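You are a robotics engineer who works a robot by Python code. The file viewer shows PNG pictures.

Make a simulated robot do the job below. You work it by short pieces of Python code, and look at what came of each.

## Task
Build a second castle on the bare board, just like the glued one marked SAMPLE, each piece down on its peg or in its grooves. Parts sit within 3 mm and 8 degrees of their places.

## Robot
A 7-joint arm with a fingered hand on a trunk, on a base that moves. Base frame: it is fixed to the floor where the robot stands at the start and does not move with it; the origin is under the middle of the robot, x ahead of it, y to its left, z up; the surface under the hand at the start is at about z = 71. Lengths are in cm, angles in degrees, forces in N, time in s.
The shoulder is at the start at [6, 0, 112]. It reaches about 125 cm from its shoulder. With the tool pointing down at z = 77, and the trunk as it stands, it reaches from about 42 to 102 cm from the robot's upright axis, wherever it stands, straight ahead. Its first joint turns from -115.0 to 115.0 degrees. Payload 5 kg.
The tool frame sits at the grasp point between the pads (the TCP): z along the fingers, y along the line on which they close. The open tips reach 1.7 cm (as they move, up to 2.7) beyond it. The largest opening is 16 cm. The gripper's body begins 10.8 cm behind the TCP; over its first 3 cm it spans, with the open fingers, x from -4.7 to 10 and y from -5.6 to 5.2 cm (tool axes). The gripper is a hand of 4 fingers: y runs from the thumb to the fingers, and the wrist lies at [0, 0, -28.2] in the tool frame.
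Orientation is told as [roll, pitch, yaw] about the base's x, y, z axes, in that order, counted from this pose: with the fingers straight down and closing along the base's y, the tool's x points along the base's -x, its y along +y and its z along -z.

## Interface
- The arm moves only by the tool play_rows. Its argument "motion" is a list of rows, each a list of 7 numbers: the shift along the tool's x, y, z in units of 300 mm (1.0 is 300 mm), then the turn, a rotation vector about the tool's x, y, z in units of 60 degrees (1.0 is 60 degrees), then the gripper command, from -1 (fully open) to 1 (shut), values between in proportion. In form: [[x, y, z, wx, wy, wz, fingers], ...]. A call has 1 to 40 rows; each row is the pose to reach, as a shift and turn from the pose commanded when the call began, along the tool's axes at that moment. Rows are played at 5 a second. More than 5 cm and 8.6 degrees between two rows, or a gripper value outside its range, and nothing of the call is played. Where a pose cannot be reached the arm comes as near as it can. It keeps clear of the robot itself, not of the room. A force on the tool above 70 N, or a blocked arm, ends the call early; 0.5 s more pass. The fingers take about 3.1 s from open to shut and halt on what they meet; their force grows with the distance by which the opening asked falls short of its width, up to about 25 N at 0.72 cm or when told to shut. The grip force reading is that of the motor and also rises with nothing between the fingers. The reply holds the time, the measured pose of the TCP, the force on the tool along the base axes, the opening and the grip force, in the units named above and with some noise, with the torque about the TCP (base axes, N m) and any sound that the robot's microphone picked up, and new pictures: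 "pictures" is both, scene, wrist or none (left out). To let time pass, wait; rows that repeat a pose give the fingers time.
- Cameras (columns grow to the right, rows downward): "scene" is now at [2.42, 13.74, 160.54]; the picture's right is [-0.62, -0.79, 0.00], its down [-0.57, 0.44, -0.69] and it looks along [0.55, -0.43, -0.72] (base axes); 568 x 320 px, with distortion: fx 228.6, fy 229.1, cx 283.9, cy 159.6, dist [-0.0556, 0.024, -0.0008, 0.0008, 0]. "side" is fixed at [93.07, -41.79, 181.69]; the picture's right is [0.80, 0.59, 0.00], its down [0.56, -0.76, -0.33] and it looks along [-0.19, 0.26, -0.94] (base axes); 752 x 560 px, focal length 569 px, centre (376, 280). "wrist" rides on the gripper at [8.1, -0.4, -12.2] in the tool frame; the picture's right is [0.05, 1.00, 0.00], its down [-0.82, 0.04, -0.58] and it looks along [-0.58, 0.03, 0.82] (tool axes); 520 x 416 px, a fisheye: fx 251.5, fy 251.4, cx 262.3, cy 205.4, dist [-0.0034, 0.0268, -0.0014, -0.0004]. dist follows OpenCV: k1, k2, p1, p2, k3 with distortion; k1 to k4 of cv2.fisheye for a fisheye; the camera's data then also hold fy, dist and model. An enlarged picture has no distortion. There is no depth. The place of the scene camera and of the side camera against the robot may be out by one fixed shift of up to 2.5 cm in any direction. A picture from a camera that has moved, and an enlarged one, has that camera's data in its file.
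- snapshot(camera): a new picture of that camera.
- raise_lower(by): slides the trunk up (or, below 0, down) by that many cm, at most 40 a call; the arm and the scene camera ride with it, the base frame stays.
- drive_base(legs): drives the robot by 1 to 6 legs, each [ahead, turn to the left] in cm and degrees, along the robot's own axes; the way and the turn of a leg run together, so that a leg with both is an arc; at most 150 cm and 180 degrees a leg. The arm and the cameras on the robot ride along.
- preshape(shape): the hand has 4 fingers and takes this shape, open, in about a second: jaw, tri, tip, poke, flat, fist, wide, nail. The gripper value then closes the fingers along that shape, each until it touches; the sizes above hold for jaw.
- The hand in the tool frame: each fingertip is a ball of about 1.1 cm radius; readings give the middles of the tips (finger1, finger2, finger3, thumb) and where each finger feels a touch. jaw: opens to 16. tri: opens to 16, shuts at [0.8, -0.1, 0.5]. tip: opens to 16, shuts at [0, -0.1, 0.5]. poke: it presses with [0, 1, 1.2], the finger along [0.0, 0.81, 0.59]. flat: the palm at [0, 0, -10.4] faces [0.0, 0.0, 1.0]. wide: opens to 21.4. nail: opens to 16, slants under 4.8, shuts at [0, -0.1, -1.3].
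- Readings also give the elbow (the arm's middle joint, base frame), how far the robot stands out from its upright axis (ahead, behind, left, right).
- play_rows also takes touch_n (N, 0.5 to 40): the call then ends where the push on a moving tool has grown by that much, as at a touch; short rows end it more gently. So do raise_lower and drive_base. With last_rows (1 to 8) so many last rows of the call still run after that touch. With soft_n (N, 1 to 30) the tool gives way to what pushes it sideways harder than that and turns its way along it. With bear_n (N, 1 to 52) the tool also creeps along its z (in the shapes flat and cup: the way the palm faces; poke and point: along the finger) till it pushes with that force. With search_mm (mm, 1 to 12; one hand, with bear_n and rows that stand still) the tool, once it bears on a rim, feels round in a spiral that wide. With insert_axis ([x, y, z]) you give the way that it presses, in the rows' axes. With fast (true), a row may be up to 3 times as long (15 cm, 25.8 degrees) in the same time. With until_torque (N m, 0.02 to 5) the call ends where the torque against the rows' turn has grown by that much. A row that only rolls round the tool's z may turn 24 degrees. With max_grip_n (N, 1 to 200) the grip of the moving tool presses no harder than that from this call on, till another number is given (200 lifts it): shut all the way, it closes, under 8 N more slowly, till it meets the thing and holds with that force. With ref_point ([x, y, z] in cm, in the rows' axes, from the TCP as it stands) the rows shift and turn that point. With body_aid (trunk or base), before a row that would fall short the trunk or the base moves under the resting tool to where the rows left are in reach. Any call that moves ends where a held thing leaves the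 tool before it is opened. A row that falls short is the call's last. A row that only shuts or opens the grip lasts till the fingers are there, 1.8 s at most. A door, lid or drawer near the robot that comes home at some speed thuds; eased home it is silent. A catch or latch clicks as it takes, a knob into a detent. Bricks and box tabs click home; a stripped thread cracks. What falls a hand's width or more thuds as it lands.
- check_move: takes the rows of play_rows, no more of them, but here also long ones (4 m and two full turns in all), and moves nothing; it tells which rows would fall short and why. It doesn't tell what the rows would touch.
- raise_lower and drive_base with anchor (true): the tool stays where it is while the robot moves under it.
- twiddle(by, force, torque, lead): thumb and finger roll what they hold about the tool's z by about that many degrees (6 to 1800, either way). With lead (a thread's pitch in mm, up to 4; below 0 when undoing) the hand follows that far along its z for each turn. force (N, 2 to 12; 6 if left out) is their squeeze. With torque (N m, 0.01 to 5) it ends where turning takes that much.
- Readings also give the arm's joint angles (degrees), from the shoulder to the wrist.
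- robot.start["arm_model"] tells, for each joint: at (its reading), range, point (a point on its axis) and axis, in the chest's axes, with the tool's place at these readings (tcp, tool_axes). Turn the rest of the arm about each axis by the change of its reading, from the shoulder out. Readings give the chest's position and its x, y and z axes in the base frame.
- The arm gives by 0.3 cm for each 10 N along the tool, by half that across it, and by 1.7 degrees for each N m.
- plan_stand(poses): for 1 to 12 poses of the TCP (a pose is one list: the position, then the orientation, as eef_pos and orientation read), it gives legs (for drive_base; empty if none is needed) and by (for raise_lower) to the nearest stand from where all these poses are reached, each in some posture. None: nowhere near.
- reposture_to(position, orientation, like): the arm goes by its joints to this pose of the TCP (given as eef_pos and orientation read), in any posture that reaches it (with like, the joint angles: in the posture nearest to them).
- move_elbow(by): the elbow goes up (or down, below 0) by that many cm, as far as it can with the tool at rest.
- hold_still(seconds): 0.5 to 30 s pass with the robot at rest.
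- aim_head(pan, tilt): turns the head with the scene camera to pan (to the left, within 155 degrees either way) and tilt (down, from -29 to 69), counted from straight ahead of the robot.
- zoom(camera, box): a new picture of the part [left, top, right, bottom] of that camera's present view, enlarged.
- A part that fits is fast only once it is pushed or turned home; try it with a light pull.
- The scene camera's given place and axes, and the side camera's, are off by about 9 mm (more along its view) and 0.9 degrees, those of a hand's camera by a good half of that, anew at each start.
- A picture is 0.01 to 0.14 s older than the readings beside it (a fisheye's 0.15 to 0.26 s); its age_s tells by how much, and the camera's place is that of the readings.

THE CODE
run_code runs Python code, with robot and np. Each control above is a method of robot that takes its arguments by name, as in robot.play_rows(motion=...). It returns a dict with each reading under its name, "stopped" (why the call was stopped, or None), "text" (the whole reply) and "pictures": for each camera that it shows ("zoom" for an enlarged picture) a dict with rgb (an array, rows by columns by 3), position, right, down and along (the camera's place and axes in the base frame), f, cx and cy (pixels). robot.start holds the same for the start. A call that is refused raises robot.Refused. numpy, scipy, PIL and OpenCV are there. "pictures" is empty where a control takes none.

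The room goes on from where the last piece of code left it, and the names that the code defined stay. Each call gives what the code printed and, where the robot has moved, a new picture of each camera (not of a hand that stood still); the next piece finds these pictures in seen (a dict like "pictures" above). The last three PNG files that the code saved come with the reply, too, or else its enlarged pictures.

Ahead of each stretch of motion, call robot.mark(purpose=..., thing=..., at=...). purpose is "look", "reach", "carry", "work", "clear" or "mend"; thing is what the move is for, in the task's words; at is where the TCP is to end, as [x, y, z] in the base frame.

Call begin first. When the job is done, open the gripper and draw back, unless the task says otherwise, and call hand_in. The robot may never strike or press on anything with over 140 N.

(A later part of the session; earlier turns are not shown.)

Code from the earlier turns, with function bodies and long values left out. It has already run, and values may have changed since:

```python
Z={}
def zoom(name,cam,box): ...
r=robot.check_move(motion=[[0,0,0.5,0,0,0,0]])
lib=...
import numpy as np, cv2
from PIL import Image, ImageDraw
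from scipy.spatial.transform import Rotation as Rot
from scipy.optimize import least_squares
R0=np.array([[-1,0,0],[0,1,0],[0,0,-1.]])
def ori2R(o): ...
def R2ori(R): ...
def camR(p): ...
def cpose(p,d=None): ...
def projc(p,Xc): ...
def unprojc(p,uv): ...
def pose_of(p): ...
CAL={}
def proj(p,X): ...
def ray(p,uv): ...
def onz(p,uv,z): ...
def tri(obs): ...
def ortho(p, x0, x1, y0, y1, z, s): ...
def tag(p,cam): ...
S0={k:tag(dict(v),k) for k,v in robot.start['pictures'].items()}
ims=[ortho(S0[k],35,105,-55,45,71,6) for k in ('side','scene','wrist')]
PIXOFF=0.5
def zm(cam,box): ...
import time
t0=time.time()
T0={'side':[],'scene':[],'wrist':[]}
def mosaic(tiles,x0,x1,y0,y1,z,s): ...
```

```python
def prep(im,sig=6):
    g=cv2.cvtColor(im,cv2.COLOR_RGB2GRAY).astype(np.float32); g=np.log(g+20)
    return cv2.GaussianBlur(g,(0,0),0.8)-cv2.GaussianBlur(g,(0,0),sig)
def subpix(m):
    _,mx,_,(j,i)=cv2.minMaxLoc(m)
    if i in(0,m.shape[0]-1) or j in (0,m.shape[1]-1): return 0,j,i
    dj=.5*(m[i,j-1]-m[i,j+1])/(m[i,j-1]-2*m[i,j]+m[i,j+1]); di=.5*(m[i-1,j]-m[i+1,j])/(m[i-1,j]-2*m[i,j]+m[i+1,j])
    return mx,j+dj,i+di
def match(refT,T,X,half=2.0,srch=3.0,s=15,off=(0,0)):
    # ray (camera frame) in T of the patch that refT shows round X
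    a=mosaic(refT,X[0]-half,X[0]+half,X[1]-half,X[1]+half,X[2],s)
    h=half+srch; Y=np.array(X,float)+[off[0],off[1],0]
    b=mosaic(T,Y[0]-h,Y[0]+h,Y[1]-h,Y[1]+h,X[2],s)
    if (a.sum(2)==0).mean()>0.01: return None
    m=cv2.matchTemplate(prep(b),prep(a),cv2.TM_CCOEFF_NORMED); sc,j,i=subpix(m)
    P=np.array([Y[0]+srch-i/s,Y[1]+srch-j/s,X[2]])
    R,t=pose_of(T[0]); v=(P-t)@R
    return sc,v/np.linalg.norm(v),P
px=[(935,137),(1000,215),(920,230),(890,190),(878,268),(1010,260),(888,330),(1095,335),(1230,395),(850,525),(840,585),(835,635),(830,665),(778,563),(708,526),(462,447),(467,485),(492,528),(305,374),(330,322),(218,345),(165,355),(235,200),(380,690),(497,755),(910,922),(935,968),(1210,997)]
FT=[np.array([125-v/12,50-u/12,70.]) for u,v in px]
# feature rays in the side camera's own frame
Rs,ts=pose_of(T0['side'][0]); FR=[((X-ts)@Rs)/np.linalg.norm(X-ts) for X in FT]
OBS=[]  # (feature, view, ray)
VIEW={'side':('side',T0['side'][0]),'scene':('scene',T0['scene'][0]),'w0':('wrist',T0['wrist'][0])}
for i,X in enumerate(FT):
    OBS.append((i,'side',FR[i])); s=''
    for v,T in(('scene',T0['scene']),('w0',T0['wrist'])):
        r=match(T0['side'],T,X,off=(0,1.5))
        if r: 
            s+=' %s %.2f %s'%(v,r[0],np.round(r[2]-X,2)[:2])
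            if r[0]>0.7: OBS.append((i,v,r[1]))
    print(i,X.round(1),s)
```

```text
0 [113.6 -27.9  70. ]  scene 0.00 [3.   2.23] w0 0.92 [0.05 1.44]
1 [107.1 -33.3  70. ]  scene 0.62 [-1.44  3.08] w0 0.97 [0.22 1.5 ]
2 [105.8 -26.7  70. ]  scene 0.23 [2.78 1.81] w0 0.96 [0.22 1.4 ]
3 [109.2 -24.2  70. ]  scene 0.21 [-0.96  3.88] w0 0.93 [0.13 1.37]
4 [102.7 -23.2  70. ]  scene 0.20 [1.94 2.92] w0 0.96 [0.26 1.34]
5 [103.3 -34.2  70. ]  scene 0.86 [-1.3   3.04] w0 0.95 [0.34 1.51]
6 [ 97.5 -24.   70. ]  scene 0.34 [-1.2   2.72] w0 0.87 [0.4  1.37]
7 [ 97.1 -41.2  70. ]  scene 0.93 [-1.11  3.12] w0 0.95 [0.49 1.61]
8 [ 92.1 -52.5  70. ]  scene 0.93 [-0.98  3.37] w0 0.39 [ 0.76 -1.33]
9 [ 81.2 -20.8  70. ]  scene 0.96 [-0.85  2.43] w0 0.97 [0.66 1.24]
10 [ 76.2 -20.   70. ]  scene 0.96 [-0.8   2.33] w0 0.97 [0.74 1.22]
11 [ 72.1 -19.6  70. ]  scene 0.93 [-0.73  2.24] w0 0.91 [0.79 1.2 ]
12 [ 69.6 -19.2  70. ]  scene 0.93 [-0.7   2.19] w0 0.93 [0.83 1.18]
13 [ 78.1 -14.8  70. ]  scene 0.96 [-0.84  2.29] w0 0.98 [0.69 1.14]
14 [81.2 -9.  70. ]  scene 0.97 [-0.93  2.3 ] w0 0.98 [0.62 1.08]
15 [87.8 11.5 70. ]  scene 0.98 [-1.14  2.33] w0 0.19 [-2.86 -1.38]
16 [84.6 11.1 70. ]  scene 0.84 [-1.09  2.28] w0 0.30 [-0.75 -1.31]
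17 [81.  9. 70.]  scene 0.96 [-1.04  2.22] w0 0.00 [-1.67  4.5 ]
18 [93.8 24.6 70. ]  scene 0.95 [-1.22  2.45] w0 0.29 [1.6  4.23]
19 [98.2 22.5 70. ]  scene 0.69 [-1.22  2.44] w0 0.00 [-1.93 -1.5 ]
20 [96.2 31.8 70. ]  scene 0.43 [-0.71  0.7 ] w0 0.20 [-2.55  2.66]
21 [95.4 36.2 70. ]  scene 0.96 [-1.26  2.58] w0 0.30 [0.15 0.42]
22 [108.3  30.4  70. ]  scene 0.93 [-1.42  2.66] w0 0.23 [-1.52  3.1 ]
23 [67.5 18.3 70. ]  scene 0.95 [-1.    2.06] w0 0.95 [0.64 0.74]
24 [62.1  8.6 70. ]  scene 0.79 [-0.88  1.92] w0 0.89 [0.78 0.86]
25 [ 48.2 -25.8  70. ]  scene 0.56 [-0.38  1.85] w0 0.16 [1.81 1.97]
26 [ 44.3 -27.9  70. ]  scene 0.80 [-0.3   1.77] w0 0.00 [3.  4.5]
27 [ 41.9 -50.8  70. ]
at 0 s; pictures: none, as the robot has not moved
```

```python
from scipy.sparse import lil_matrix
PLANE={i:'table' for i in range(len(FT))}
ZP={'table':69.0}
CAL={'side':np.zeros(6),'scene':np.zeros(6),'wrist':np.zeros(6)}
DV={}
SIGV=np.array([.03,.03,.03,.04,.04,.04])
def vpose(v,cal=None,dv=None):
    cal=cal or CAL; dv=DV if dv is None else dv
    c,p=VIEW[v]; R,t=cpose(p,cal[c])
    if v in dv:
        t=t+dv[v][:3]; R=Rot.from_rotvec(np.radians(dv[v][3:])).as_matrix()@R
    return R,t
EXTRA=[]
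def ba(verbose=True):
    global CAL,DV,ZP
    cnt={}
    for i,v,r in OBS: cnt[i]=cnt.get(i,0)+1
    ob=[o for o in OBS if cnt[o[0]]>1]; fs=sorted({o[0] for o in ob}); fi={f:k for k,f in enumerate(fs)}
    wv=[v for v in VIEW if v not in('side','scene')]; pl=list(ZP)
    x0=np.concatenate([CAL['side'],CAL['scene'],CAL['wrist'],[ZP[k] for k in pl]]+[DV.get(v,np.zeros(6)) for v in wv]+[FT[f] for f in fs])
    n0=18+len(pl); n1=n0+6*len(wv)
    byv={v:(np.array([fi[o[0]] for o in ob if o[1]==v]),np.array([o[2] for o in ob if o[1]==v])) for v in VIEW if any(o[1]==v for o in ob)}
    onp=[(k,pl.index(PLANE[f])) for k,f in enumerate(fs) if PLANE.get(f)]
    pk=np.array([a for a,b in onp]); pb=np.array([b for a,b in onp])
    def un(x): return {'side':x[:6],'scene':x[6:12],'wrist':x[12:18]},x[18:n0],{v:x[n0+6*k:n0+6*k+6] for k,v in enumerate(wv)},x[n1:].reshape(-1,3)
    def res(x,rep=False):
        cal,zp,dv,P=un(x); out=[]
        for v,(ix,rays) in byv.items():
            R,t=vpose(v,cal,dv); Xc=(P[ix]-t)@R
            e=Xc-rays*np.sum(Xc*rays,1,keepdims=True)
            if rep: print(v,len(ix),'rms %.3f max %.3f'%(np.sqrt((e**2).sum(1).mean()),np.linalg.norm(e,axis=1).max()),dv.get(v,np.zeros(0)).round(2))
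            e=e/0.015; nn=np.linalg.norm(e,axis=1,keepdims=True); e=e/np.sqrt(np.maximum(1,nn/2))
            out.append(e.ravel())
        out.append((P[pk,2]-zp[pb])/0.003)
        out+= [cal['side']/[1.5,1.5,1.5,.6,.6,.6],cal['scene']/[1.5,1.5,1.5,.6,.6,.6],cal['wrist']/[.3,.3,.4,.35,.35,.35]]
        out+=[d/SIGV for d in dv.values()]
        for f in EXTRA: out.append(np.atleast_1d(f(cal,dict(zip(pl,zp)))))
        return np.concatenate(out)
    s=least_squares(res,x0,method='lm' if len(x0)<400 else 'trf')
    cal,zp,dv,P=un(s.x); CAL.update(cal); DV.update(dv); ZP.update(zip(pl,zp))
    for f in fs: FT[f]=P[fi[f]].copy()
    sd=np.sqrt(np.diag(np.linalg.inv(s.jac.T@s.jac)))
    if verbose:
        res(s.x,True)
        for k,c in enumerate(CAL): print(c,CAL[c].round(2),'+-',sd[6*k:6*k+6].round(2))
        print({k:round(float(v),3) for k,v in ZP.items()},sd[18:n0].round(2))
ba()
```

```text
side 24 rms 0.008 max 0.019 []
scene 18 rms 0.013 max 0.032 []
w0 16 rms 0.010 max 0.019 [-0. -0.  0.  0. -0.  0.]
side [ 1.44  0.82  0.58  0.56  0.01 -0.36] +- [0.42 0.42 1.03 0.07 0.1  0.25]
scene [-1.38  0.69  0.41  0.88  0.63  0.23] +- [0.45 0.38 1.07 0.03 0.19 0.19]
wrist [-0.06 -0.04 -0.19 -0.17  0.19 -0.04] +- [0.29 0.29 0.39 0.07 0.16 0.22]
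{'table': 69.608} [0.73]
at 0 s; pictures: none, as the robot has not moved
```

```python
RAW={k:dict(v) for k,v in S0.items()}
def look(cam,X,half,raw=None):
    raw=raw or RAW[cam]
    X=np.array(X,float); R,t=pose_of(raw)
    P=np.array([X+half*(a*R[:,0]+b*R[:,1]) for a in(-1,1) for b in(-1,1)])
    if raw.get('model')=='fisheye':
        c=proj(raw,X)[0]; h=half/np.linalg.norm(X-t)*raw['f']; box=[c[0]-h,c[1]-h,c[0]+h,c[1]+h]
    else:
        uv=proj(raw,P); box=[*uv.min(0),*uv.max(0)]
    H,W=raw['rgb'].shape[:2]
    box=[max(0,box[0]),max(0,box[1]),min(W,box[2]),min(H,box[3])]
    return zm(cam,box)
def virt(tiles,X,half,N=600,up=None):
    # a virtual pinhole picture that looks straight at X
    if isinstance(tiles,dict): tiles=[tiles]
    R,t=pose_of(tiles[0]); a=np.array(X,float)-t; D=np.linalg.norm(a); a/=D
    dn=R[:,1] if up is None else -np.array(up,float)
    r=np.cross(dn,a); r/=np.linalg.norm(r); dn=np.cross(a,r); Rv=np.stack([r,dn,a],1)
    f=N/2/half*D
    j,i=np.meshgrid(np.arange(N)+.5,np.arange(N)+.5)
    V=np.stack([(j-N/2)/f,(i-N/2)/f,np.ones_like(j)],-1).reshape(-1,3)@Rv.T@R
    out=np.zeros((N,N,3),np.uint8); best=np.zeros((N,N))
    for p in tiles:
        h,w=p['rgb'].shape[:2]; uv=projc(p,V); u=uv[:,0].reshape(N,N); v=uv[:,1].reshape(N,N)
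        sc=np.minimum(np.minimum(u,w-u),np.minimum(v,h-v)); m=sc>np.maximum(best,1)
        if not m.any(): continue
        im=cv2.remap(p['rgb'],(u-.5).astype(np.float32),(v-.5).astype(np.float32),cv2.INTER_CUBIC)
        m&=im.sum(2)>0; out[m]=im[m]; best[m]=sc[m]
    return dict(rgb=out,R=Rv,t=t,f=f,cx=N/2,cy=N/2,cam=tiles[0]['cam'])
def draw(p,segs=(),pts=(),grid=0,col=(255,0,255),gam=1.0):
    im=p['rgb'].copy()
    if gam!=1: im=(255*(im/255.)**gam).astype(np.uint8)
    im=np.ascontiguousarray(im); H,W=im.shape[:2]
    if grid:
        for u in range(0,W,grid):
            for v in range(0,H,grid): cv2.circle(im,(u,v),1,(0,255,255),-1)
        for u in range(0,W,grid*2): cv2.putText(im,str(u),(u+1,10),0,.35,(0,255,255),1,cv2.LINE_AA)
        for v in range(0,H,grid*2): cv2.putText(im,str(v),(0,v+11),0,.35,(0,255,255),1,cv2.LINE_AA)
    for s in segs:
        uv=((proj(p,np.array(s))-.5)*16).round().astype(int)
        cv2.polylines(im,[uv],False,col,1,cv2.LINE_AA,4)
    for X in pts:
        uv=((proj(p,X)[0]-.5)*16).round().astype(int); cv2.circle(im,tuple(map(int,uv)),40,col,1,cv2.LINE_AA,4)
    return im
def save(name,ims,cols=None):
    cols=cols or len(ims); 
    while len(ims)%cols: ims=ims+[np.zeros_like(ims[0])]
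    Image.fromarray(np.vstack([np.hstack(ims[k:k+cols]) for k in range(0,len(ims),cols)])).save(name+'.png')
def v3(X,half,N=500): return [virt(T0[c],X,half,N,up=(0,0,1) if c!='side' else None) for c in('side','scene','wrist')]
A=v3([58,-33.5,74],6); save('a',[draw(p,grid=50,gam=.8) for p in A])
B=v3([70.5,0.6,71],12); save('b',[draw(p,grid=50) for p in B])
C=v3([108,-14.8,73],7); save('c',[draw(p,grid=50,gam=.8) for p in C])
```

```text
at 0 s; pictures: a.png, b.png, c.png
```

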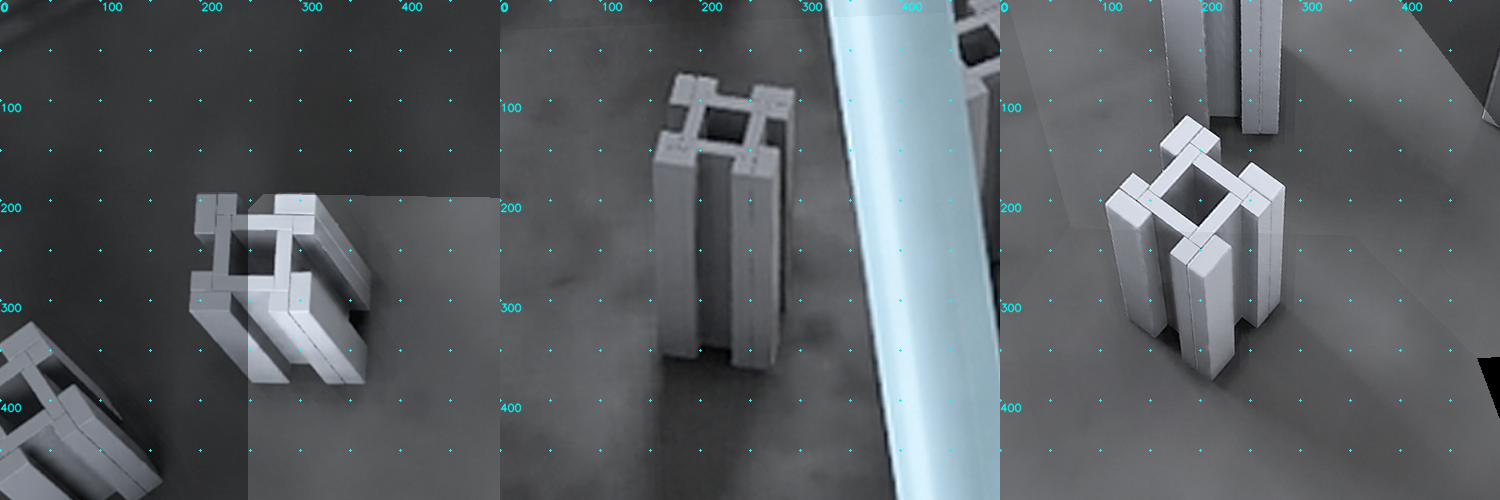

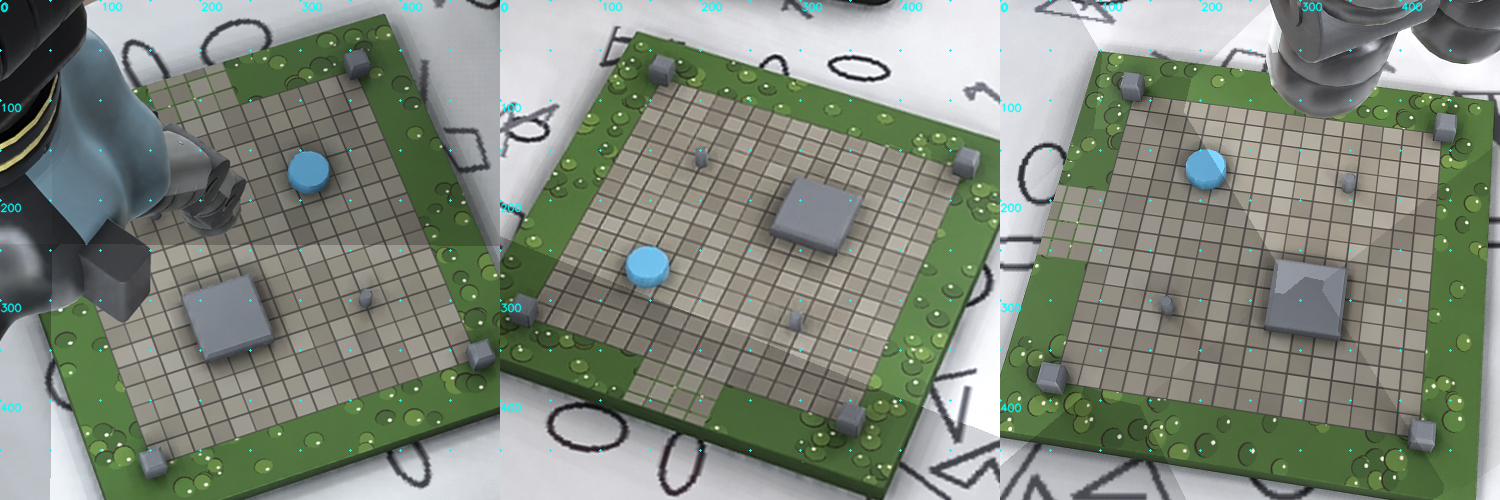

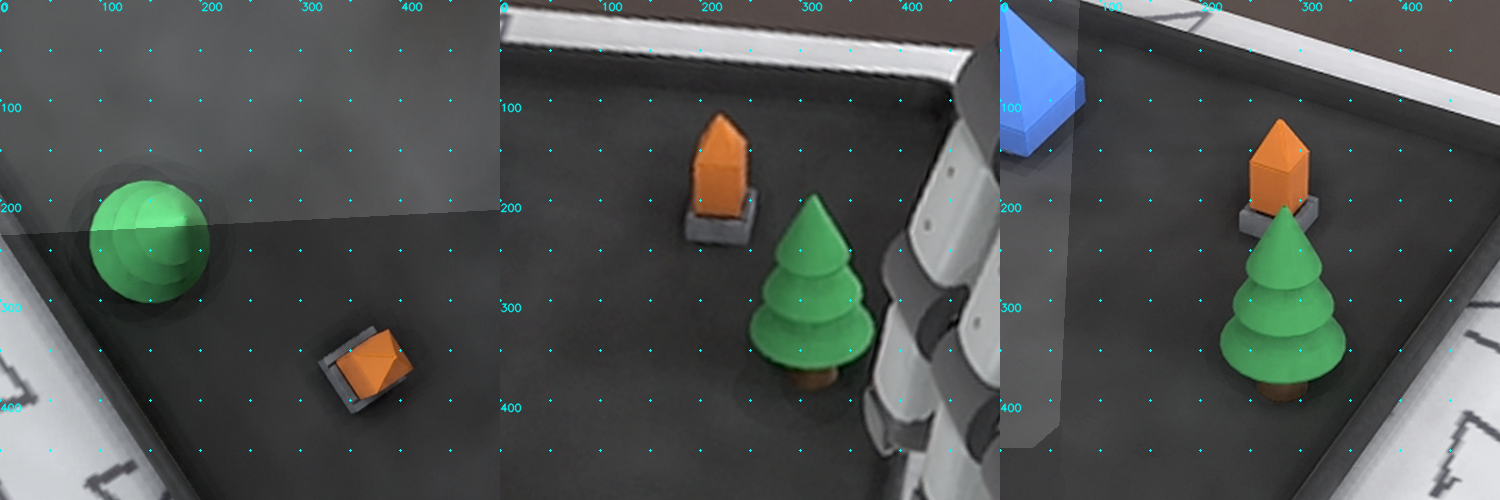

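```python
pts={'red':[110.3,7.2,72.5],'bat':[106.5,-2,72],'keepg':[110.5,22.5,73],'keepw':[123,14,73],'purple':[116.8,16.5,73]}
ims=[]
for k in ('red','bat'): ims+=[draw(p,grid=50,gam=.7) for p in v3(pts[k],5.5)]
save('a',ims,3)
T0['scene'].append(look('scene',[120,16,73],12))
ims=[]
for k in ('keepg','purple','keepw'): ims+=[draw(p,grid=50,gam=.7) for p in v3(pts[k],5.5)[:2]]
save('b',[ims[i] for i in (0,2,4,1,3,5)],3)
```

```text
at 0 s; pictures: a.png, b.png
```

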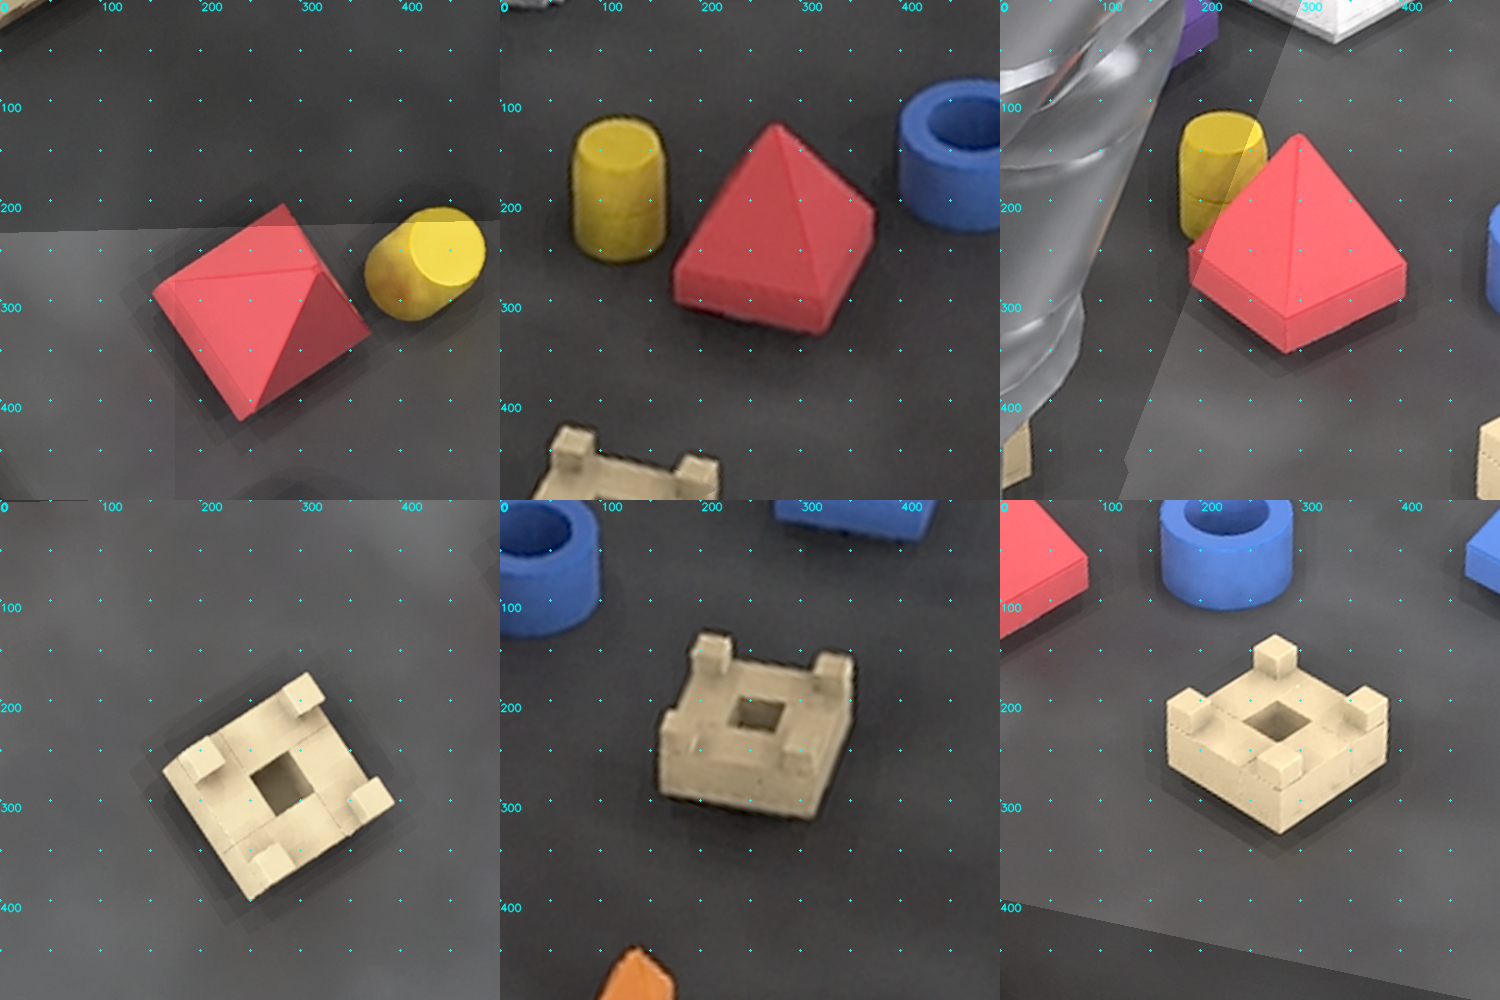

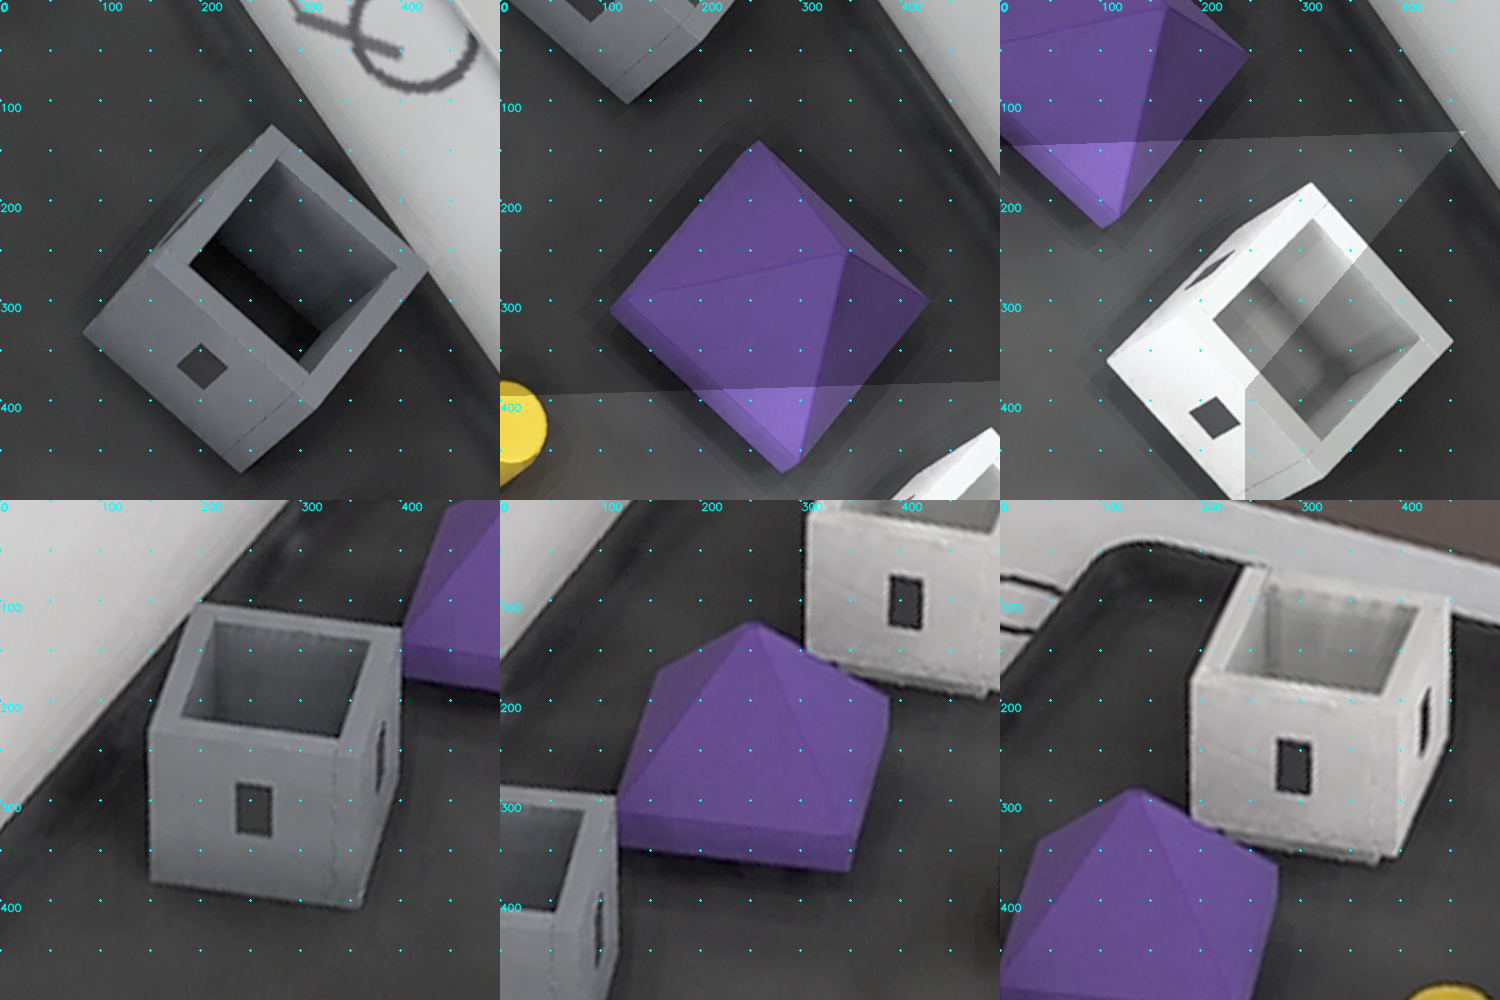

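```python
np.set_printoptions(precision=2,suppress=True,linewidth=160)
def T(V,*uv): 
    X,e=tri([(p,u) for p,u in zip(V,uv) if u is not None]); return X,e
def pr(n,V,*uv):
    X,e=T(V,*uv); print(n,X,e); return X
def vert(p,uv,X):
    # height at which the ray passes the upright through X
    t,d=ray(p,uv); d=d[0]; s=(X[:2]-t[:2])@d[:2]/(d[:2]@d[:2]); return round(float(t[2]+s*d[2]),2)
# tower
a=pr('tw1',A,(197,194),(157,161),(211,259)); b=pr('tw2',A,(315,195),(176,74),None)
print(onz(A[0],[(197,194),(315,195),(310,310),(190,310)],76.5), onz(A[1],[(176,74),(295,89),(279,172),(154,166)],76.5), onz(A[2],[(188,116),(284,186),(203,276),(106,207)],76.5))
V=v3(pts['red'],5.5)
X=pr('red apex',V,(322,268),(275,123),(300,133)); X=pr('red c',V,(172,285),(327,288),(286,317)); print(vert(V[2],(286,353),X)); pr('red c2',V,(290,203),(174,263),(191,252)); pr('red c3',V,(254,412),(375,206),(406,263))
X=pr('barrel top',V,(447,246),(119,144),(223,133))
V=v3(pts['bat'],5.5)
X=pr('bat hole',V,(282,283),(256,215),(278,221)); X=pr('bat bottom c',V,(163,271),(314,319),(281,333)); pr('bat top',V,(202,758-500),(295,252),(279,260))
V=v3(pts['keepg'],5.5)
X=pr('kg',V,(155,262),(362,242),None); print(vert(V[1],(360,408),X)); pr('kg',V,(272,124),(150,230),None); pr('kg',V,(429,270),(196,104),None); pr('kg',V,(313,410),(400,128),None)
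V=v3(pts['keepw'],5.5)
X=pr('kw',V,(179,315),(401,204),None); print(vert(V[1],(397,358),X)); pr('kw',V,(311,182),(192,180),None); pr('kw',V,(453,341),(243,66),None); pr('kw',V,(322,477),(450,98),None)
V=v3(pts['purple'],5.5)
pr('pu apex',V,(348,252),(253,120),None); X=pr('pu',V,(127,298),(352,336),None); print(vert(V[1],(349,372),X)); pr('pu',V,(274,133),(118,308),None); pr('pu',V,(300,461),(388,198),None)
X=pr('tree',C,(187,218),(314,194),(284,204)); X=pr('flame',C,(389,357),(220,112),(280,118))
for n,u in dict(well=[(309,170),(148,264),(206,167)],tree=[(366,295),(201,154),(350,180)],barrel=[None,(296,317),(166,302)],keep=[(228,315),(318,211),(307,295)],A=[(358,60),(22,305),(131,84)],B=[(482,352),(161,65),(446,123)],C=[(154,459),(466,158),(423,433)],D=[None,(351,414),(50,374)]).items(): pr(n,B,*u)
pr('corner',B,(384,14),None,(99,51)); pr('corner',B,None,(138,32),(492,100))
```

```text
tw1 [ 58.62 -32.39  77.8 ] [1.633, 0.945, 0.733]
tw2 [ 59.93 -32.34  79.38] [0.433, 0.433]
[[ 56.95 -33.44  76.5 ]
 [ 59.21 -31.72  76.5 ]
 [ 60.94 -33.9   76.5 ]
 [ 58.68 -35.67  76.5 ]] [[ 61.75 -34.44  76.5 ]
 [ 59.49 -36.26  76.5 ]
 [ 57.76 -34.21  76.5 ]
 [ 59.86 -32.11  76.5 ]] [[ 58.86 -36.08  76.5 ]
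 [ 57.13 -33.83  76.5 ]
 [ 59.41 -32.11  76.5 ]
 [ 61.17 -34.26  76.5 ]]
red apex [111.46   6.59  75.1 ] [0.04, 0.024, 0.023]
red c [109.24   5.64  72.04] [0.042, 0.133, 0.161]
70.92
red c2 [110.62   8.89  71.86] [0.088, 0.09, 0.128]
red c3 [112.28   4.28  71.94] [0.014, 0.05, 0.059]
barrel top [114.04   9.88  72.68] [0.015, 0.016, 0.021]
bat hole [107.47  -2.29  72.18] [0.009, 0.005, 0.011]
bat bottom c [105.21  -3.19  70.96] [0.018, 0.034, 0.019]
bat top [105.68  -2.93  72.54] [0.056, 0.07, 0.066]
kg [108.62  19.89  74.82] [0.069, 0.069]
70.19
kg [109.28  24.6   74.43] [0.011, 0.011]
kg [113.97  23.94  74.3 ] [0.014, 0.014]
kg [113.27  19.33  74.39] [0.04, 0.04]
kw [121.74  10.71  75.1 ] [0.036, 0.036]
70.96
kw [123.02  15.26  74.87] [0.005, 0.005]
kw [127.59  14.09  74.74] [0.033, 0.033]
kw [126.28   9.52  74.77] [0.0, 0.0]
pu apex [118.19  16.46  75.53] [0.006, 0.006]
pu [115.1   14.28  71.99] [0.045, 0.045]
70.95
pu [116.07  19.56  72.09] [0.213, 0.213]
pu [120.31  13.46  71.84] [0.022, 0.022]
tree [105.63 -15.91  76.52] [0.014, 0.033, 0.028]
flame [112.79 -15.34  74.19] [0.101, 0.088, 0.041]
well [70.4   5.59 71.4 ] [0.017, 0.013, 0.009]
tree [76.43  1.79 71.59] [0.033, 0.025, 0.05]
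barrel [65.71 -0.56 71.66] [0.02, 0.02]
keep [71.74 -2.97 71.6 ] [0.022, 0.056, 0.043]
A [68.92 11.81 71.73] [0.036, 0.054, 0.082]
B [82.46  2.66 71.75] [0.013, 0.021, 0.021]
C [ 73.29 -10.86  71.77] [0.019, 0.024, 0.039]
D [59.74 -1.74 71.9 ] [0.027, 0.027]
corner [68.27 15.21 70.87] [0.01, 0.01]
corner [85.74  3.3  70.99] [0.043, 0.043]
at 0 s; pictures: none, as the robot has not moved
```

```python
lib2=r'''
from scipy.spatial import ConvexHull
from scipy.ndimage import map_coordinates
def sq(w,z,d=None,c=(0,0)):
    d=w if d is None else d
    return [[c[0]+a*w/2,c[1]+b*d/2,z] for a,b in((1,1),(-1,1),(-1,-1),(1,-1))]
def bx(w,d,z0,z1,c=(0,0)): return np.array(sq(w,z0,d,c)+sq(w,z1,d,c))
def ring(r,z,n=32,c=(0,0)): return [[c[0]+r*np.cos(a),c[1]+r*np.sin(a),z] for a in np.arange(n)*2*np.pi/n]
def tube(w,hw,z0,z1):
    t=(w-hw)/2; m=(w+hw)/4
    return [bx(w,t,z0,z1,(0,m)),bx(w,t,z0,z1,(0,-m)),bx(t,w,z0,z1,(m,0)),bx(t,w,z0,z1,(-m,0))]
def rtube(r,ri,z0,z1,n=24):
    o=[]
    for k in range(n):
        o.append(np.array([[q*np.cos(a),q*np.sin(a),z] for a in(k*2*np.pi/n,(k+1)*2*np.pi/n) for q in(r,ri) for z in(z0,z1)]))
    return o
def m_tower(d):
    pw=(d['w']-d['g'])/2; m=(d['w']+d['g'])/4
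    return tube(d['core'],d['hole'],0,d['h'])+[bx(pw,pw,0,d['h'],(a*m,b*m)) for a in(1,-1) for b in(1,-1)]
def m_roof(d): return [np.array(sq(d['w'],0)+sq(d['w'],d['e'])+[[0,0,d['h']]])]
def m_bat(d):
    m=(d['w']-d['m'])/2
    return tube(d['w'],d['hole'],0,d['e'])+[bx(d['m'],d['m'],d['e']-.1,d['h'],(a*m,b*m)) for a in(1,-1) for b in(1,-1)]
def m_keep(d): return tube(d['w'],d['hole'],0,d['h'])
def m_well(d): return rtube(d['r'],d['ri'],0,d['h'])
def m_barrel(d): return [np.array(ring(d['r0'],0)+ring(d['r'],d['h']*.25)+ring(d['r'],d['h']*.75)+ring(d['r0'],d['h']))]
def m_tree(d): return [np.array(ring(d['rt'],0)+ring(d['rt'],d['z1']+.1)),np.array(ring(d['r1'],d['z1'])+ring(d['q1'],d['z2']+.01)),np.array(ring(d['r2'],d['z2'])+ring(d['q2'],d['z3']+.01)),np.array(ring(d['r3'],d['z3'])+ring(.03,d['h']))]
def m_wall(d): return [bx(d['L'],d['t'],0,d['h'])]
def m_board(d):
    o=[bx(d['w'],d['w'],-d['th'],0)]
    for a in(1,-1):
        for b in(1,-1):
            c=(a*d['s'],b*d['s']); o.append(np.array(sq(d['p'],0,c=c)+sq(d['p'],d['ph']-d['ch'],c=c)+sq(d['p']-2*d['cw'],d['ph'],c=c)))
    c=(d['kx'],d['ky']); o.append(np.array(sq(d['k'],0,c=c)+sq(d['k'],d['kh']-d['ch'],c=c)+sq(d['k']-2*d['cw'],d['kh'],c=c)))
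    c=(d['wx'],d['wy']); o.append(np.array(ring(d['wr'],0,c=c)+ring(d['wr'],d['wh']-d['ch'],c=c)+ring(d['wr']-d['cw'],d['wh'],c=c)))
    for c in((d['tx'],d['ty']),(d['bx'],d['by'])): o.append(np.array(ring(d['sr'],0,c=c)+ring(d['sr'],d['sh']-d['ch'],c=c)+ring(d['sr']-d['cw'],d['sh'],c=c)))
    return o
def pR(d): return Rot.from_euler('zxy',[d.get('yaw',0),d.get('rx',0),d.get('ry',0)],degrees=True).as_matrix()
def hulls(d):
    R=pR(d); t=np.array([d['x'],d['y'],d['z']]); zc=np.array([0,0,d.get('zc',0)])
    return [(h-zc)@R.T+t+zc for h in d['m_'](d)]
def cast(EQ,o,D):
    best=np.full(len(D),1e9); N=np.zeros((len(D),3)); idx=np.full(len(D),-1)
    for k,E in enumerate(EQ):
        den=D@E[:,:3].T; num=-(E[:,:3]@o+E[:,3]); den=np.where(np.abs(den)<1e-12,1e-12,den); s=num/den
        si=np.where(den<0,s,-1e9); a=si.argmax(1); tin=si.max(1); tout=np.where(den>0,s,1e9).min(1)
        m=(tin<tout)&(tin>0)&(tin<best); best[m]=tin[m]; N[m]=E[a[m],:3]; idx[m]=k
    return best,N,idx
def samples(d,p,occ=(),step=.12,crease=25):
    Hs=hulls(d); CH=[ConvexHull(h) for h in Hs]; EQ=[np.unique(c.equations.round(7),axis=0) for c in CH]
    n0=len(EQ); EQ+=[np.unique(ConvexHull(h).equations.round(7),axis=0) for o in occ for h in hulls(o)]
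    R,t=pose_of(p); S=[]; off=np.cumsum([0]+[len(h) for h in Hs]); V=np.vstack(Hs)
    for k,(h,c) in enumerate(zip(Hs,CH)):
        fr=c.equations[:,:3]@t+c.equations[:,3]>0
        for i,nb in enumerate(c.neighbors):
            for e,j in enumerate(nb):
                if j<i or not(fr[i] or fr[j]): continue
                dot=c.equations[i,:3]@c.equations[j,:3]
                if dot>.99999 or (fr[i]==fr[j] and dot>np.cos(np.radians(crease))): continue
                a,b=np.delete(c.simplices[i],e); L=np.linalg.norm(h[a]-h[b]); n=max(1,int(L/step))
                if L<.02: continue
                for s in (np.arange(n)+.5)/n:
                    if n>4 and min(s,1-s)*L<.08: continue
                    S.append((off[k]+a,off[k]+b,s))
    S=np.array(S); ia=S[:,0].astype(int); ib=S[:,1].astype(int); s=S[:,2:3]
    P=V[ia]*(1-s)+V[ib]*s; D=P-t; L=np.linalg.norm(D,axis=1); D/=L[:,None]
    n=np.cross(D,V[ib]-V[ia]); n/=np.linalg.norm(n,axis=1,keepdims=True)
    r=[]
    for sg in(1,-1):
        E=P+sg*.004*n-t; E/=np.linalg.norm(E,axis=1,keepdims=True); r.append(cast(EQ,t,E))
    near=np.minimum(r[0][0],r[1][0])
    vis=(near>L-.05)|((np.maximum(r[0][0],r[1][0])>1e8)&(near<1e8)&(np.where(r[0][0]<r[1][0],r[0][2],r[1][2])<n0)&(near>L-.4))
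    real=((r[0][1]*r[1][1]).sum(1)<np.cos(np.radians(crease)))|(np.abs(r[0][0]-r[1][0])>.15)
    m=vis&real
    return ia[m],ib[m],s[m]
def spts(d,S):
    V=np.vstack(hulls(d)); return V[S[0]]*(1-S[2])+V[S[1]]*S[2],V[S[1]]-V[S[0]]
def edges(d,p,rng,occ=(),thr=4.,mask=None,step=.12,keep=None):
    S=samples(d,p,occ,step); P,E=spts(d,S); uv=proj(p,P); tg=proj(p,P+.01*E/np.linalg.norm(E,axis=1,keepdims=True))-uv
    tg/=np.linalg.norm(tg,axis=1,keepdims=True); nr=np.stack([-tg[:,1],tg[:,0]],1)
    R,t=pose_of(p); ppc=p['f']/np.median((P-t)@R[:,2]); K=max(3,int(rng*ppc*2)); ts=np.arange(-K-1,K+2)*.5
    if '_f' not in p: p['_f']=cv2.GaussianBlur((255*(p['rgb']/255.)**.7).astype(np.float32),(0,0),p.get('blur',1.0))
    im=p['_f']; H,W=im.shape[:2]; prof=0
    for a in(-1.5,0,1.5):
        Q=uv[:,None,:]+ts[None,:,None]*nr[:,None,:]+a*tg[:,None,:]-.5
        prof=prof+cv2.remap(im,Q[...,0].astype(np.float32),Q[...,1].astype(np.float32),cv2.INTER_CUBIC)/3
    g=np.linalg.norm(prof[:,2:]-prof[:,:-2],axis=2); tt=ts[1:-1]
    pk=np.zeros_like(g); pk[:,1:-1]=np.where((g[:,1:-1]>=g[:,2:])&(g[:,1:-1]>g[:,:-2]),g[:,1:-1],0)
    sc=np.sqrt(pk)*np.exp(-.5*(tt/(K*.5*.7))**2); i=np.clip(sc.argmax(1),1,len(tt)-2); ar=np.arange(len(i))
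    g0,g1,g2=g[ar,i-1],g[ar,i],g[ar,i+1]; o=tt[i]+.25*(g0-g2)/np.minimum(g0-2*g1+g2,-1e-6)
    ok=(pk[ar,i]>thr*.5)&(uv[:,0]>K/2+3)&(uv[:,0]<W-K/2-3)&(uv[:,1]>K/2+3)&(uv[:,1]<H-K/2-3)&(prof.sum(2).min(1)>0)
    if mask is not None: ok&=mask(p,uv,P)
    return tuple(s[ok] for s in S),uv[ok]+o[ok,None]*nr[ok],nr[ok],ppc,np.minimum(1,np.sqrt(g1[ok]/12))
def fit(d,views,free,rngs=(.3,.2,.12,.08,.06),occ=(),prior=None,mask=None,verbose=True,step=.12):
    d=dict(d); d0=dict(d); free=free.split()
    for rng in rngs:
        ob=[(p,)+edges(d,p,rng,occ,mask=mask,step=step) for p in views]; ob=[o for o in ob if len(o[2])]
        def res(x,rep=False):
            e=dict(d); e.update(zip(free,x)); V=np.vstack(hulls(e)); out=[]
            for p,S,q,nr,ppc,w in ob:
                P=V[S[0]]*(1-S[2])+V[S[1]]*S[2]; r=((proj(p,P)-q)*nr).sum(1)/ppc
                out.append(r if rep else r*w*p.get('wt',1))
            if rep: return out
            pr=[(e[k]-d0[k])/sg*.03 for k,sg in (prior or {}).items()]
            return np.concatenate(out+[pr,(x-[d[k] for k in free])*1e-3])
        s=least_squares(res,np.array([d[k] for k in free],float),loss='cauchy',f_scale=max(.012,rng/5),diff_step=None)
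        d.update(zip(free,map(float,s.x)))
    if verbose: print(' '.join('%s=%.2f'%(k,d[k]) for k in free),'|',' '.join('%s n%d med%.3f'%(o[0]['cam'],len(r),np.median(np.abs(r))) for o,r in zip(ob,res(s.x,True))))
    return d
def over(p,ds,occ=(),gam=.75,col=(255,0,255),grid=0):
    im=draw(p,gam=gam,grid=grid)
    for d in ds if isinstance(ds,list) else [ds]:
        P,_=spts(d,samples(d,p,occ,.15))
        for u in ((proj(p,P)-.5)*16).round().astype(int): cv2.circle(im,(int(u[0]),int(u[1])),12,col,-1,cv2.LINE_AA,4)
    return im
def ctr(d,dz=None): return np.array([d['x'],d['y'],d['z']+(d.get('h',0)/2 if dz is None else dz)])
'''
open('lib2.py','w').write(lib2); exec(lib2)
M={}
tw=dict(m_=m_tower,x=59.3,y=-34.0,z=70.15,yaw=38,w=2.85,g=.98,core=1.85,hole=1.15,h=6.35)
def views(d,half=5,cams=(0,1,2),N=500): V=v3(ctr(d),half,N); return [V[i] for i in cams]
V=views(tw); tw=fit(tw,V,'x y z yaw h',rngs=(.5,.4,.3,.2)); tw=fit(tw,V,'x y z yaw w g core hole h'); M['t2']=tw
bd=dict(m_=m_board,x=71.1,y=.47,z=70.9,yaw=-34.2,w=21.15,th=1.2,s=8.17,p=1.0,ph=.9,ch=.15,cw=.1,k=3.5,kh=.7,kx=2.45,ky=-2.45,wx=-3.45,wy=3.85,wr=1.0,wh=.55,tx=3.7,ty=4.1,bx=-3.85,by=-3.85,sr=.27,sh=.8)
VB=v3([71.1,.47,71],13,1300)
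bd=fit(bd,VB,'x y z yaw w th s kx ky wx wy tx ty bx by',rngs=(.25,.15,.1))
bd=fit(bd,VB,'x y z yaw w th s p ph k kh kx ky wx wy wr wh tx ty bx by sr sh',rngs=(.1,.08,.06,.05)); M['board']=bd
save('a',[over(p,tw) for p in V]); save('b',[over(VB[2],bd)])
```

```text
x=59.19 y=-33.75 z=70.13 yaw=37.89 h=7.14 | side n616 med0.017 scene n558 med0.023 wrist n602 med0.014
x=59.19 y=-33.75 z=70.11 yaw=37.72 w=2.84 g=0.90 core=1.84 hole=1.10 h=7.14 | side n619 med0.008 scene n546 med0.014 wrist n607 med0.007
x=71.12 y=0.45 z=70.80 yaw=-34.12 w=21.40 th=1.13 s=8.17 kx=2.43 ky=-2.42 wx=-3.49 wy=3.89 tx=3.66 ty=4.11 bx=-3.88 by=-3.81 | side n1523 med0.010 scene n1613 med0.021 wrist n1502 med0.011
x=71.12 y=0.45 z=70.80 yaw=-34.13 w=21.40 th=1.12 s=8.17 p=1.02 ph=0.94 k=3.46 kh=0.79 kx=2.45 ky=-2.45 wx=-3.49 wy=3.90 wr=1.04 wh=0.72 tx=3.66 ty=4.10 bx=-3.89 by=-3.84 sr=0.31 sh=0.96 | side n1361 med0.007 scene n1402 med0.012 wrist n1432 med0.008
at 0 s; pictures: a.png, b.png
```

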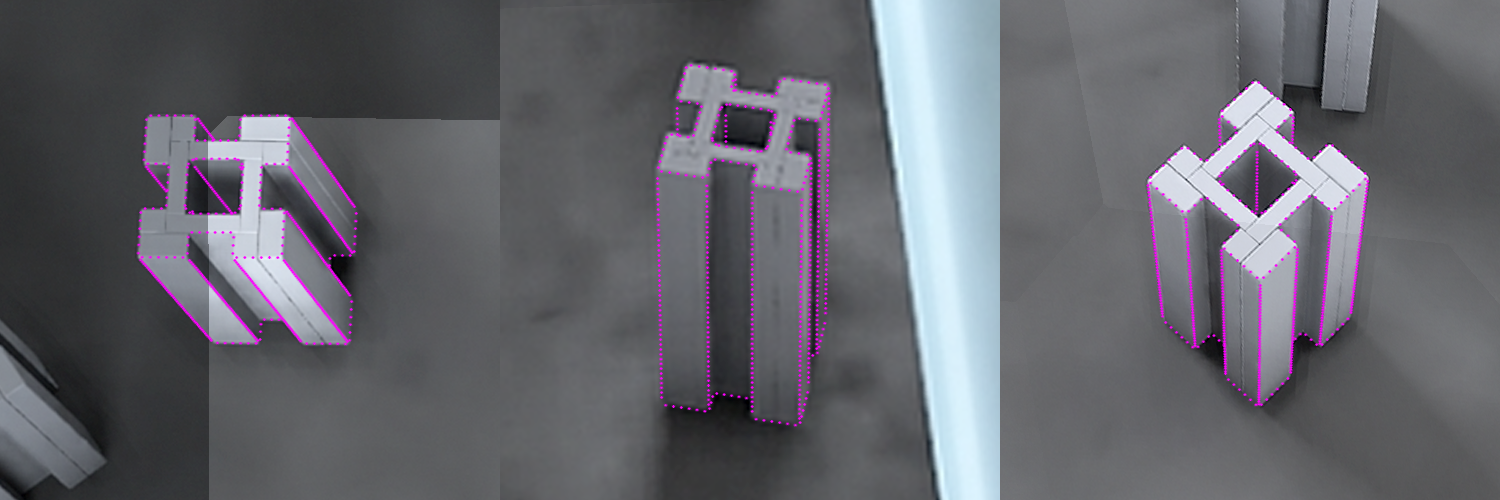

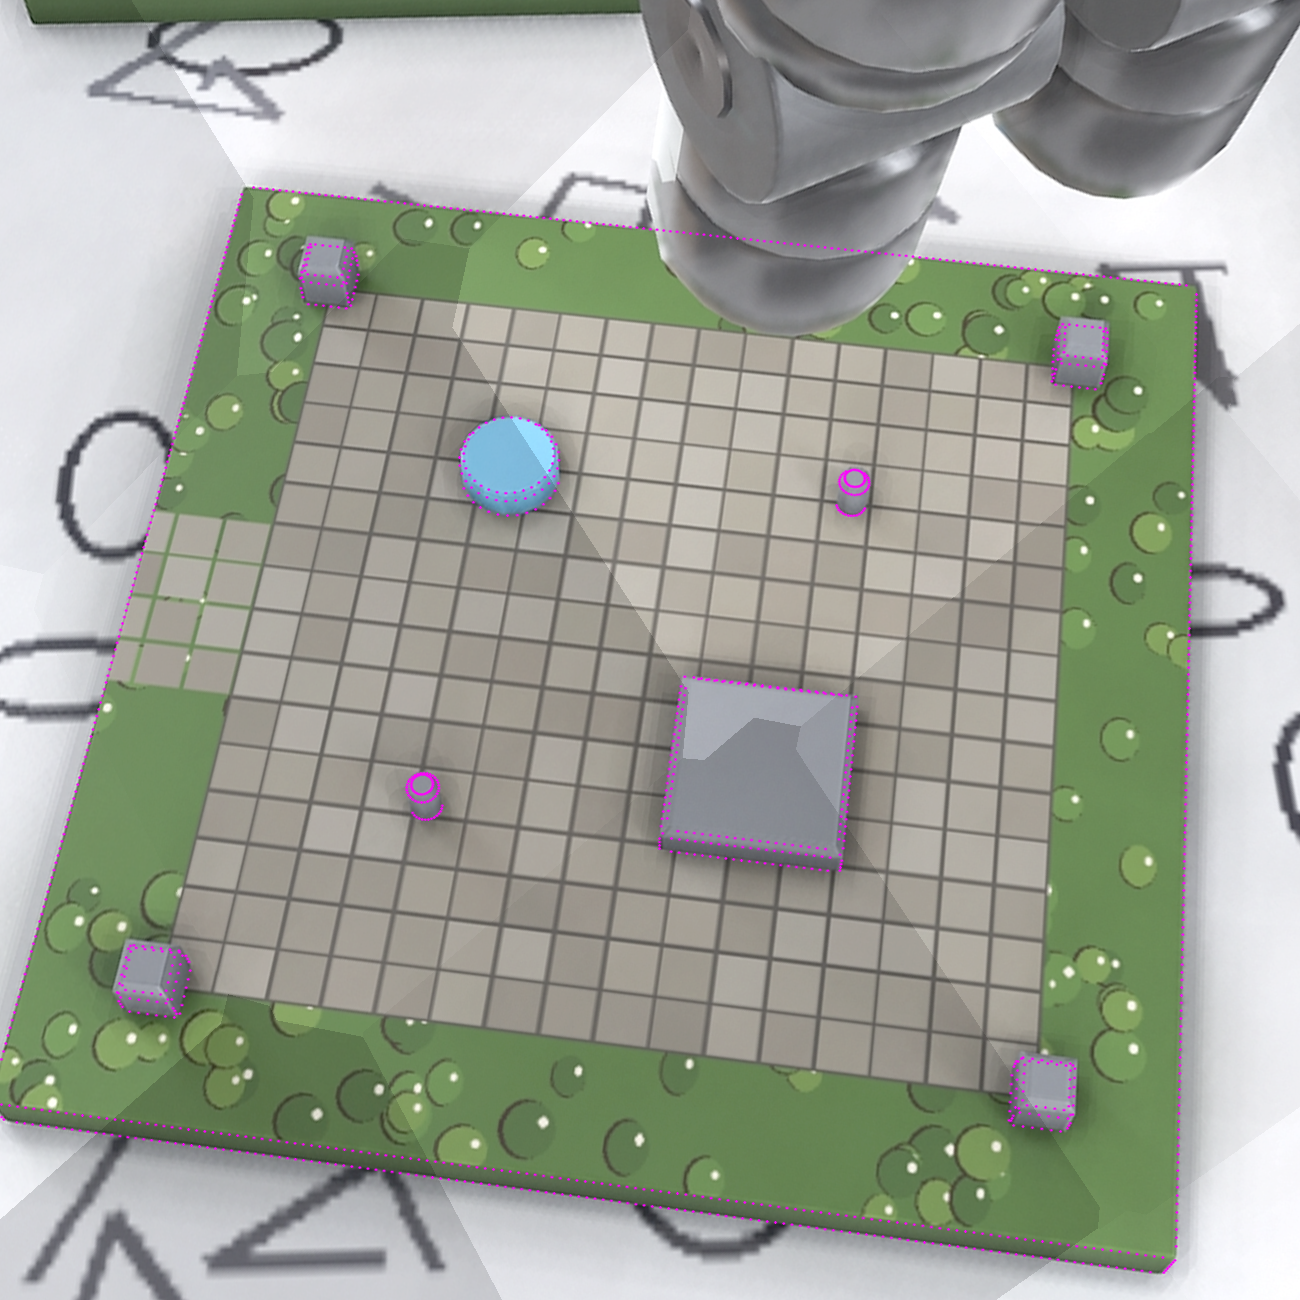

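```python
ZT=70.11
def ini(m,**k): return dict(m_=m,**k)
def at(u,v,z): # from the first side mosaic
    old=dict(T0['side'][0]); old['cam']=None
    uv=proj(old,np.array([125-v/12,50-u/12,70.])); return onz(T0['side'][0],uv,z)[0]
for n,(u,v,yw) in dict(t1=(834,868,-5),t3=(1092,863,-8),t4=(1060,972,45)).items():
    X=at(u,v,ZT+7.14); M[n]=dict(M['t2'],x=X[0],y=X[1],yaw=yw)
M['red']=ini(m_roof,x=111.46,y=6.59,z=70.95,yaw=-23,w=3.45,e=1.0,h=4.15)
X=at(688,103,73); M['blue']=dict(M['red'],x=X[0],y=X[1],yaw=-25)
M['purple']=ini(m_roof,x=118.19,y=16.46,z=70.95,yaw=-10,w=5.3,e=1.0,h=4.6)
M['bat1']=ini(m_bat,x=107.47,y=-2.29,z=70.96,yaw=-23,w=3.45,hole=.9,e=1.2,m=.65,h=1.8)
X=at(475,283,72.2); M['bat2']=dict(M['bat1'],x=X[0],y=X[1],yaw=-23)
M['kg']=ini(m_keep,x=111.28,y=21.94,z=ZT,yaw=-8,w=4.7,hole=3.55,h=4.3)
M['kw']=ini(m_keep,x=124.65,y=12.4,z=70.9,yaw=-15,w=4.7,hole=3.55,h=3.9)
X=at(590,122,72.1); M['well']=ini(m_well,x=X[0],y=X[1],z=ZT,r=1.65,ri=1.08,h=2.0)
M['barrel']=ini(m_barrel,x=114.04,y=9.88,z=ZT,r=1.02,r0=.87,h=2.57)
M['tree']=ini(m_tree,x=105.63,y=-15.91,z=ZT,rt=.7,z1=1.4,r1=1.7,z2=2.8,q1=.9,r2=1.35,q2=.65,z3=4.1,r3=1.0,h=6.45)
def m_flame(d): return [np.array(sq(d['w'],0)+sq(d['w'],d['e'])+[[0,0,d['h']]])]
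M['f1']=ini(m_flame,x=112.79,y=-15.34,z=71.0,yaw=-25,w=1.3,e=2.1,h=3.2)
X=at(583,330,73.2); M['f2']=dict(M['f1'],x=X[0],y=X[1],yaw=-18)
FREE=dict(t1='x y yaw',t3='x y yaw',t4='x y yaw',red='x y z yaw w e h',blue='x y z yaw w e h',purple='x y z yaw w e h',bat1='x y z yaw w hole e m h',bat2='x y z yaw w hole e m h',kg='x y z yaw w hole h',kw='x y z yaw w hole h',well='x y z r ri h',barrel='x y r r0 h',tree='x y rt z1 r1 z2 r2 z3 r3 h',f1='x y yaw w e h',f2='x y yaw w e h')
CAMS=dict(t1=(0,1,2),t3=(0,2),t4=(0,),purple=(0,1),kg=(0,1),kw=(0,1),bat2=(0,1))
ims=[]
for n,fr in FREE.items():
    V=views(M[n],5,CAMS.get(n,(0,1,2)),400); print(n,end=': ')
    d=fit(M[n],V,'x y yaw' if 'yaw' in M[n] else 'x y',rngs=(.5,.4,.3),verbose=False)
    M[n]=fit(d,V,fr,rngs=(.25,.15,.1,.08))
    ims+=[cv2.resize(over(p,M[n]),(300,300),interpolation=cv2.INTER_AREA) for p in (V[0],V[-1])]
save('a',ims,6)
```

```text
Traceback (most recent call last):
  File "code15", line 12, in <module>
    M['bat1']=ini(m_bat,x=107.47,y=-2.29,z=70.96,yaw=-23,w=3.45,hole=.9,e=1.2,m=.65,h=1.8)
              ~~~^^^^^^^^^^^^^^^^^^^^^^^^^^^^^^^^^^^^^^^^^^^^^^^^^^^^^^^^^^^^^^^^^^^^^^^^^
TypeError: ini() got multiple values for argument 'm'
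at 0 s; pictures: none, as the robot has not moved
```

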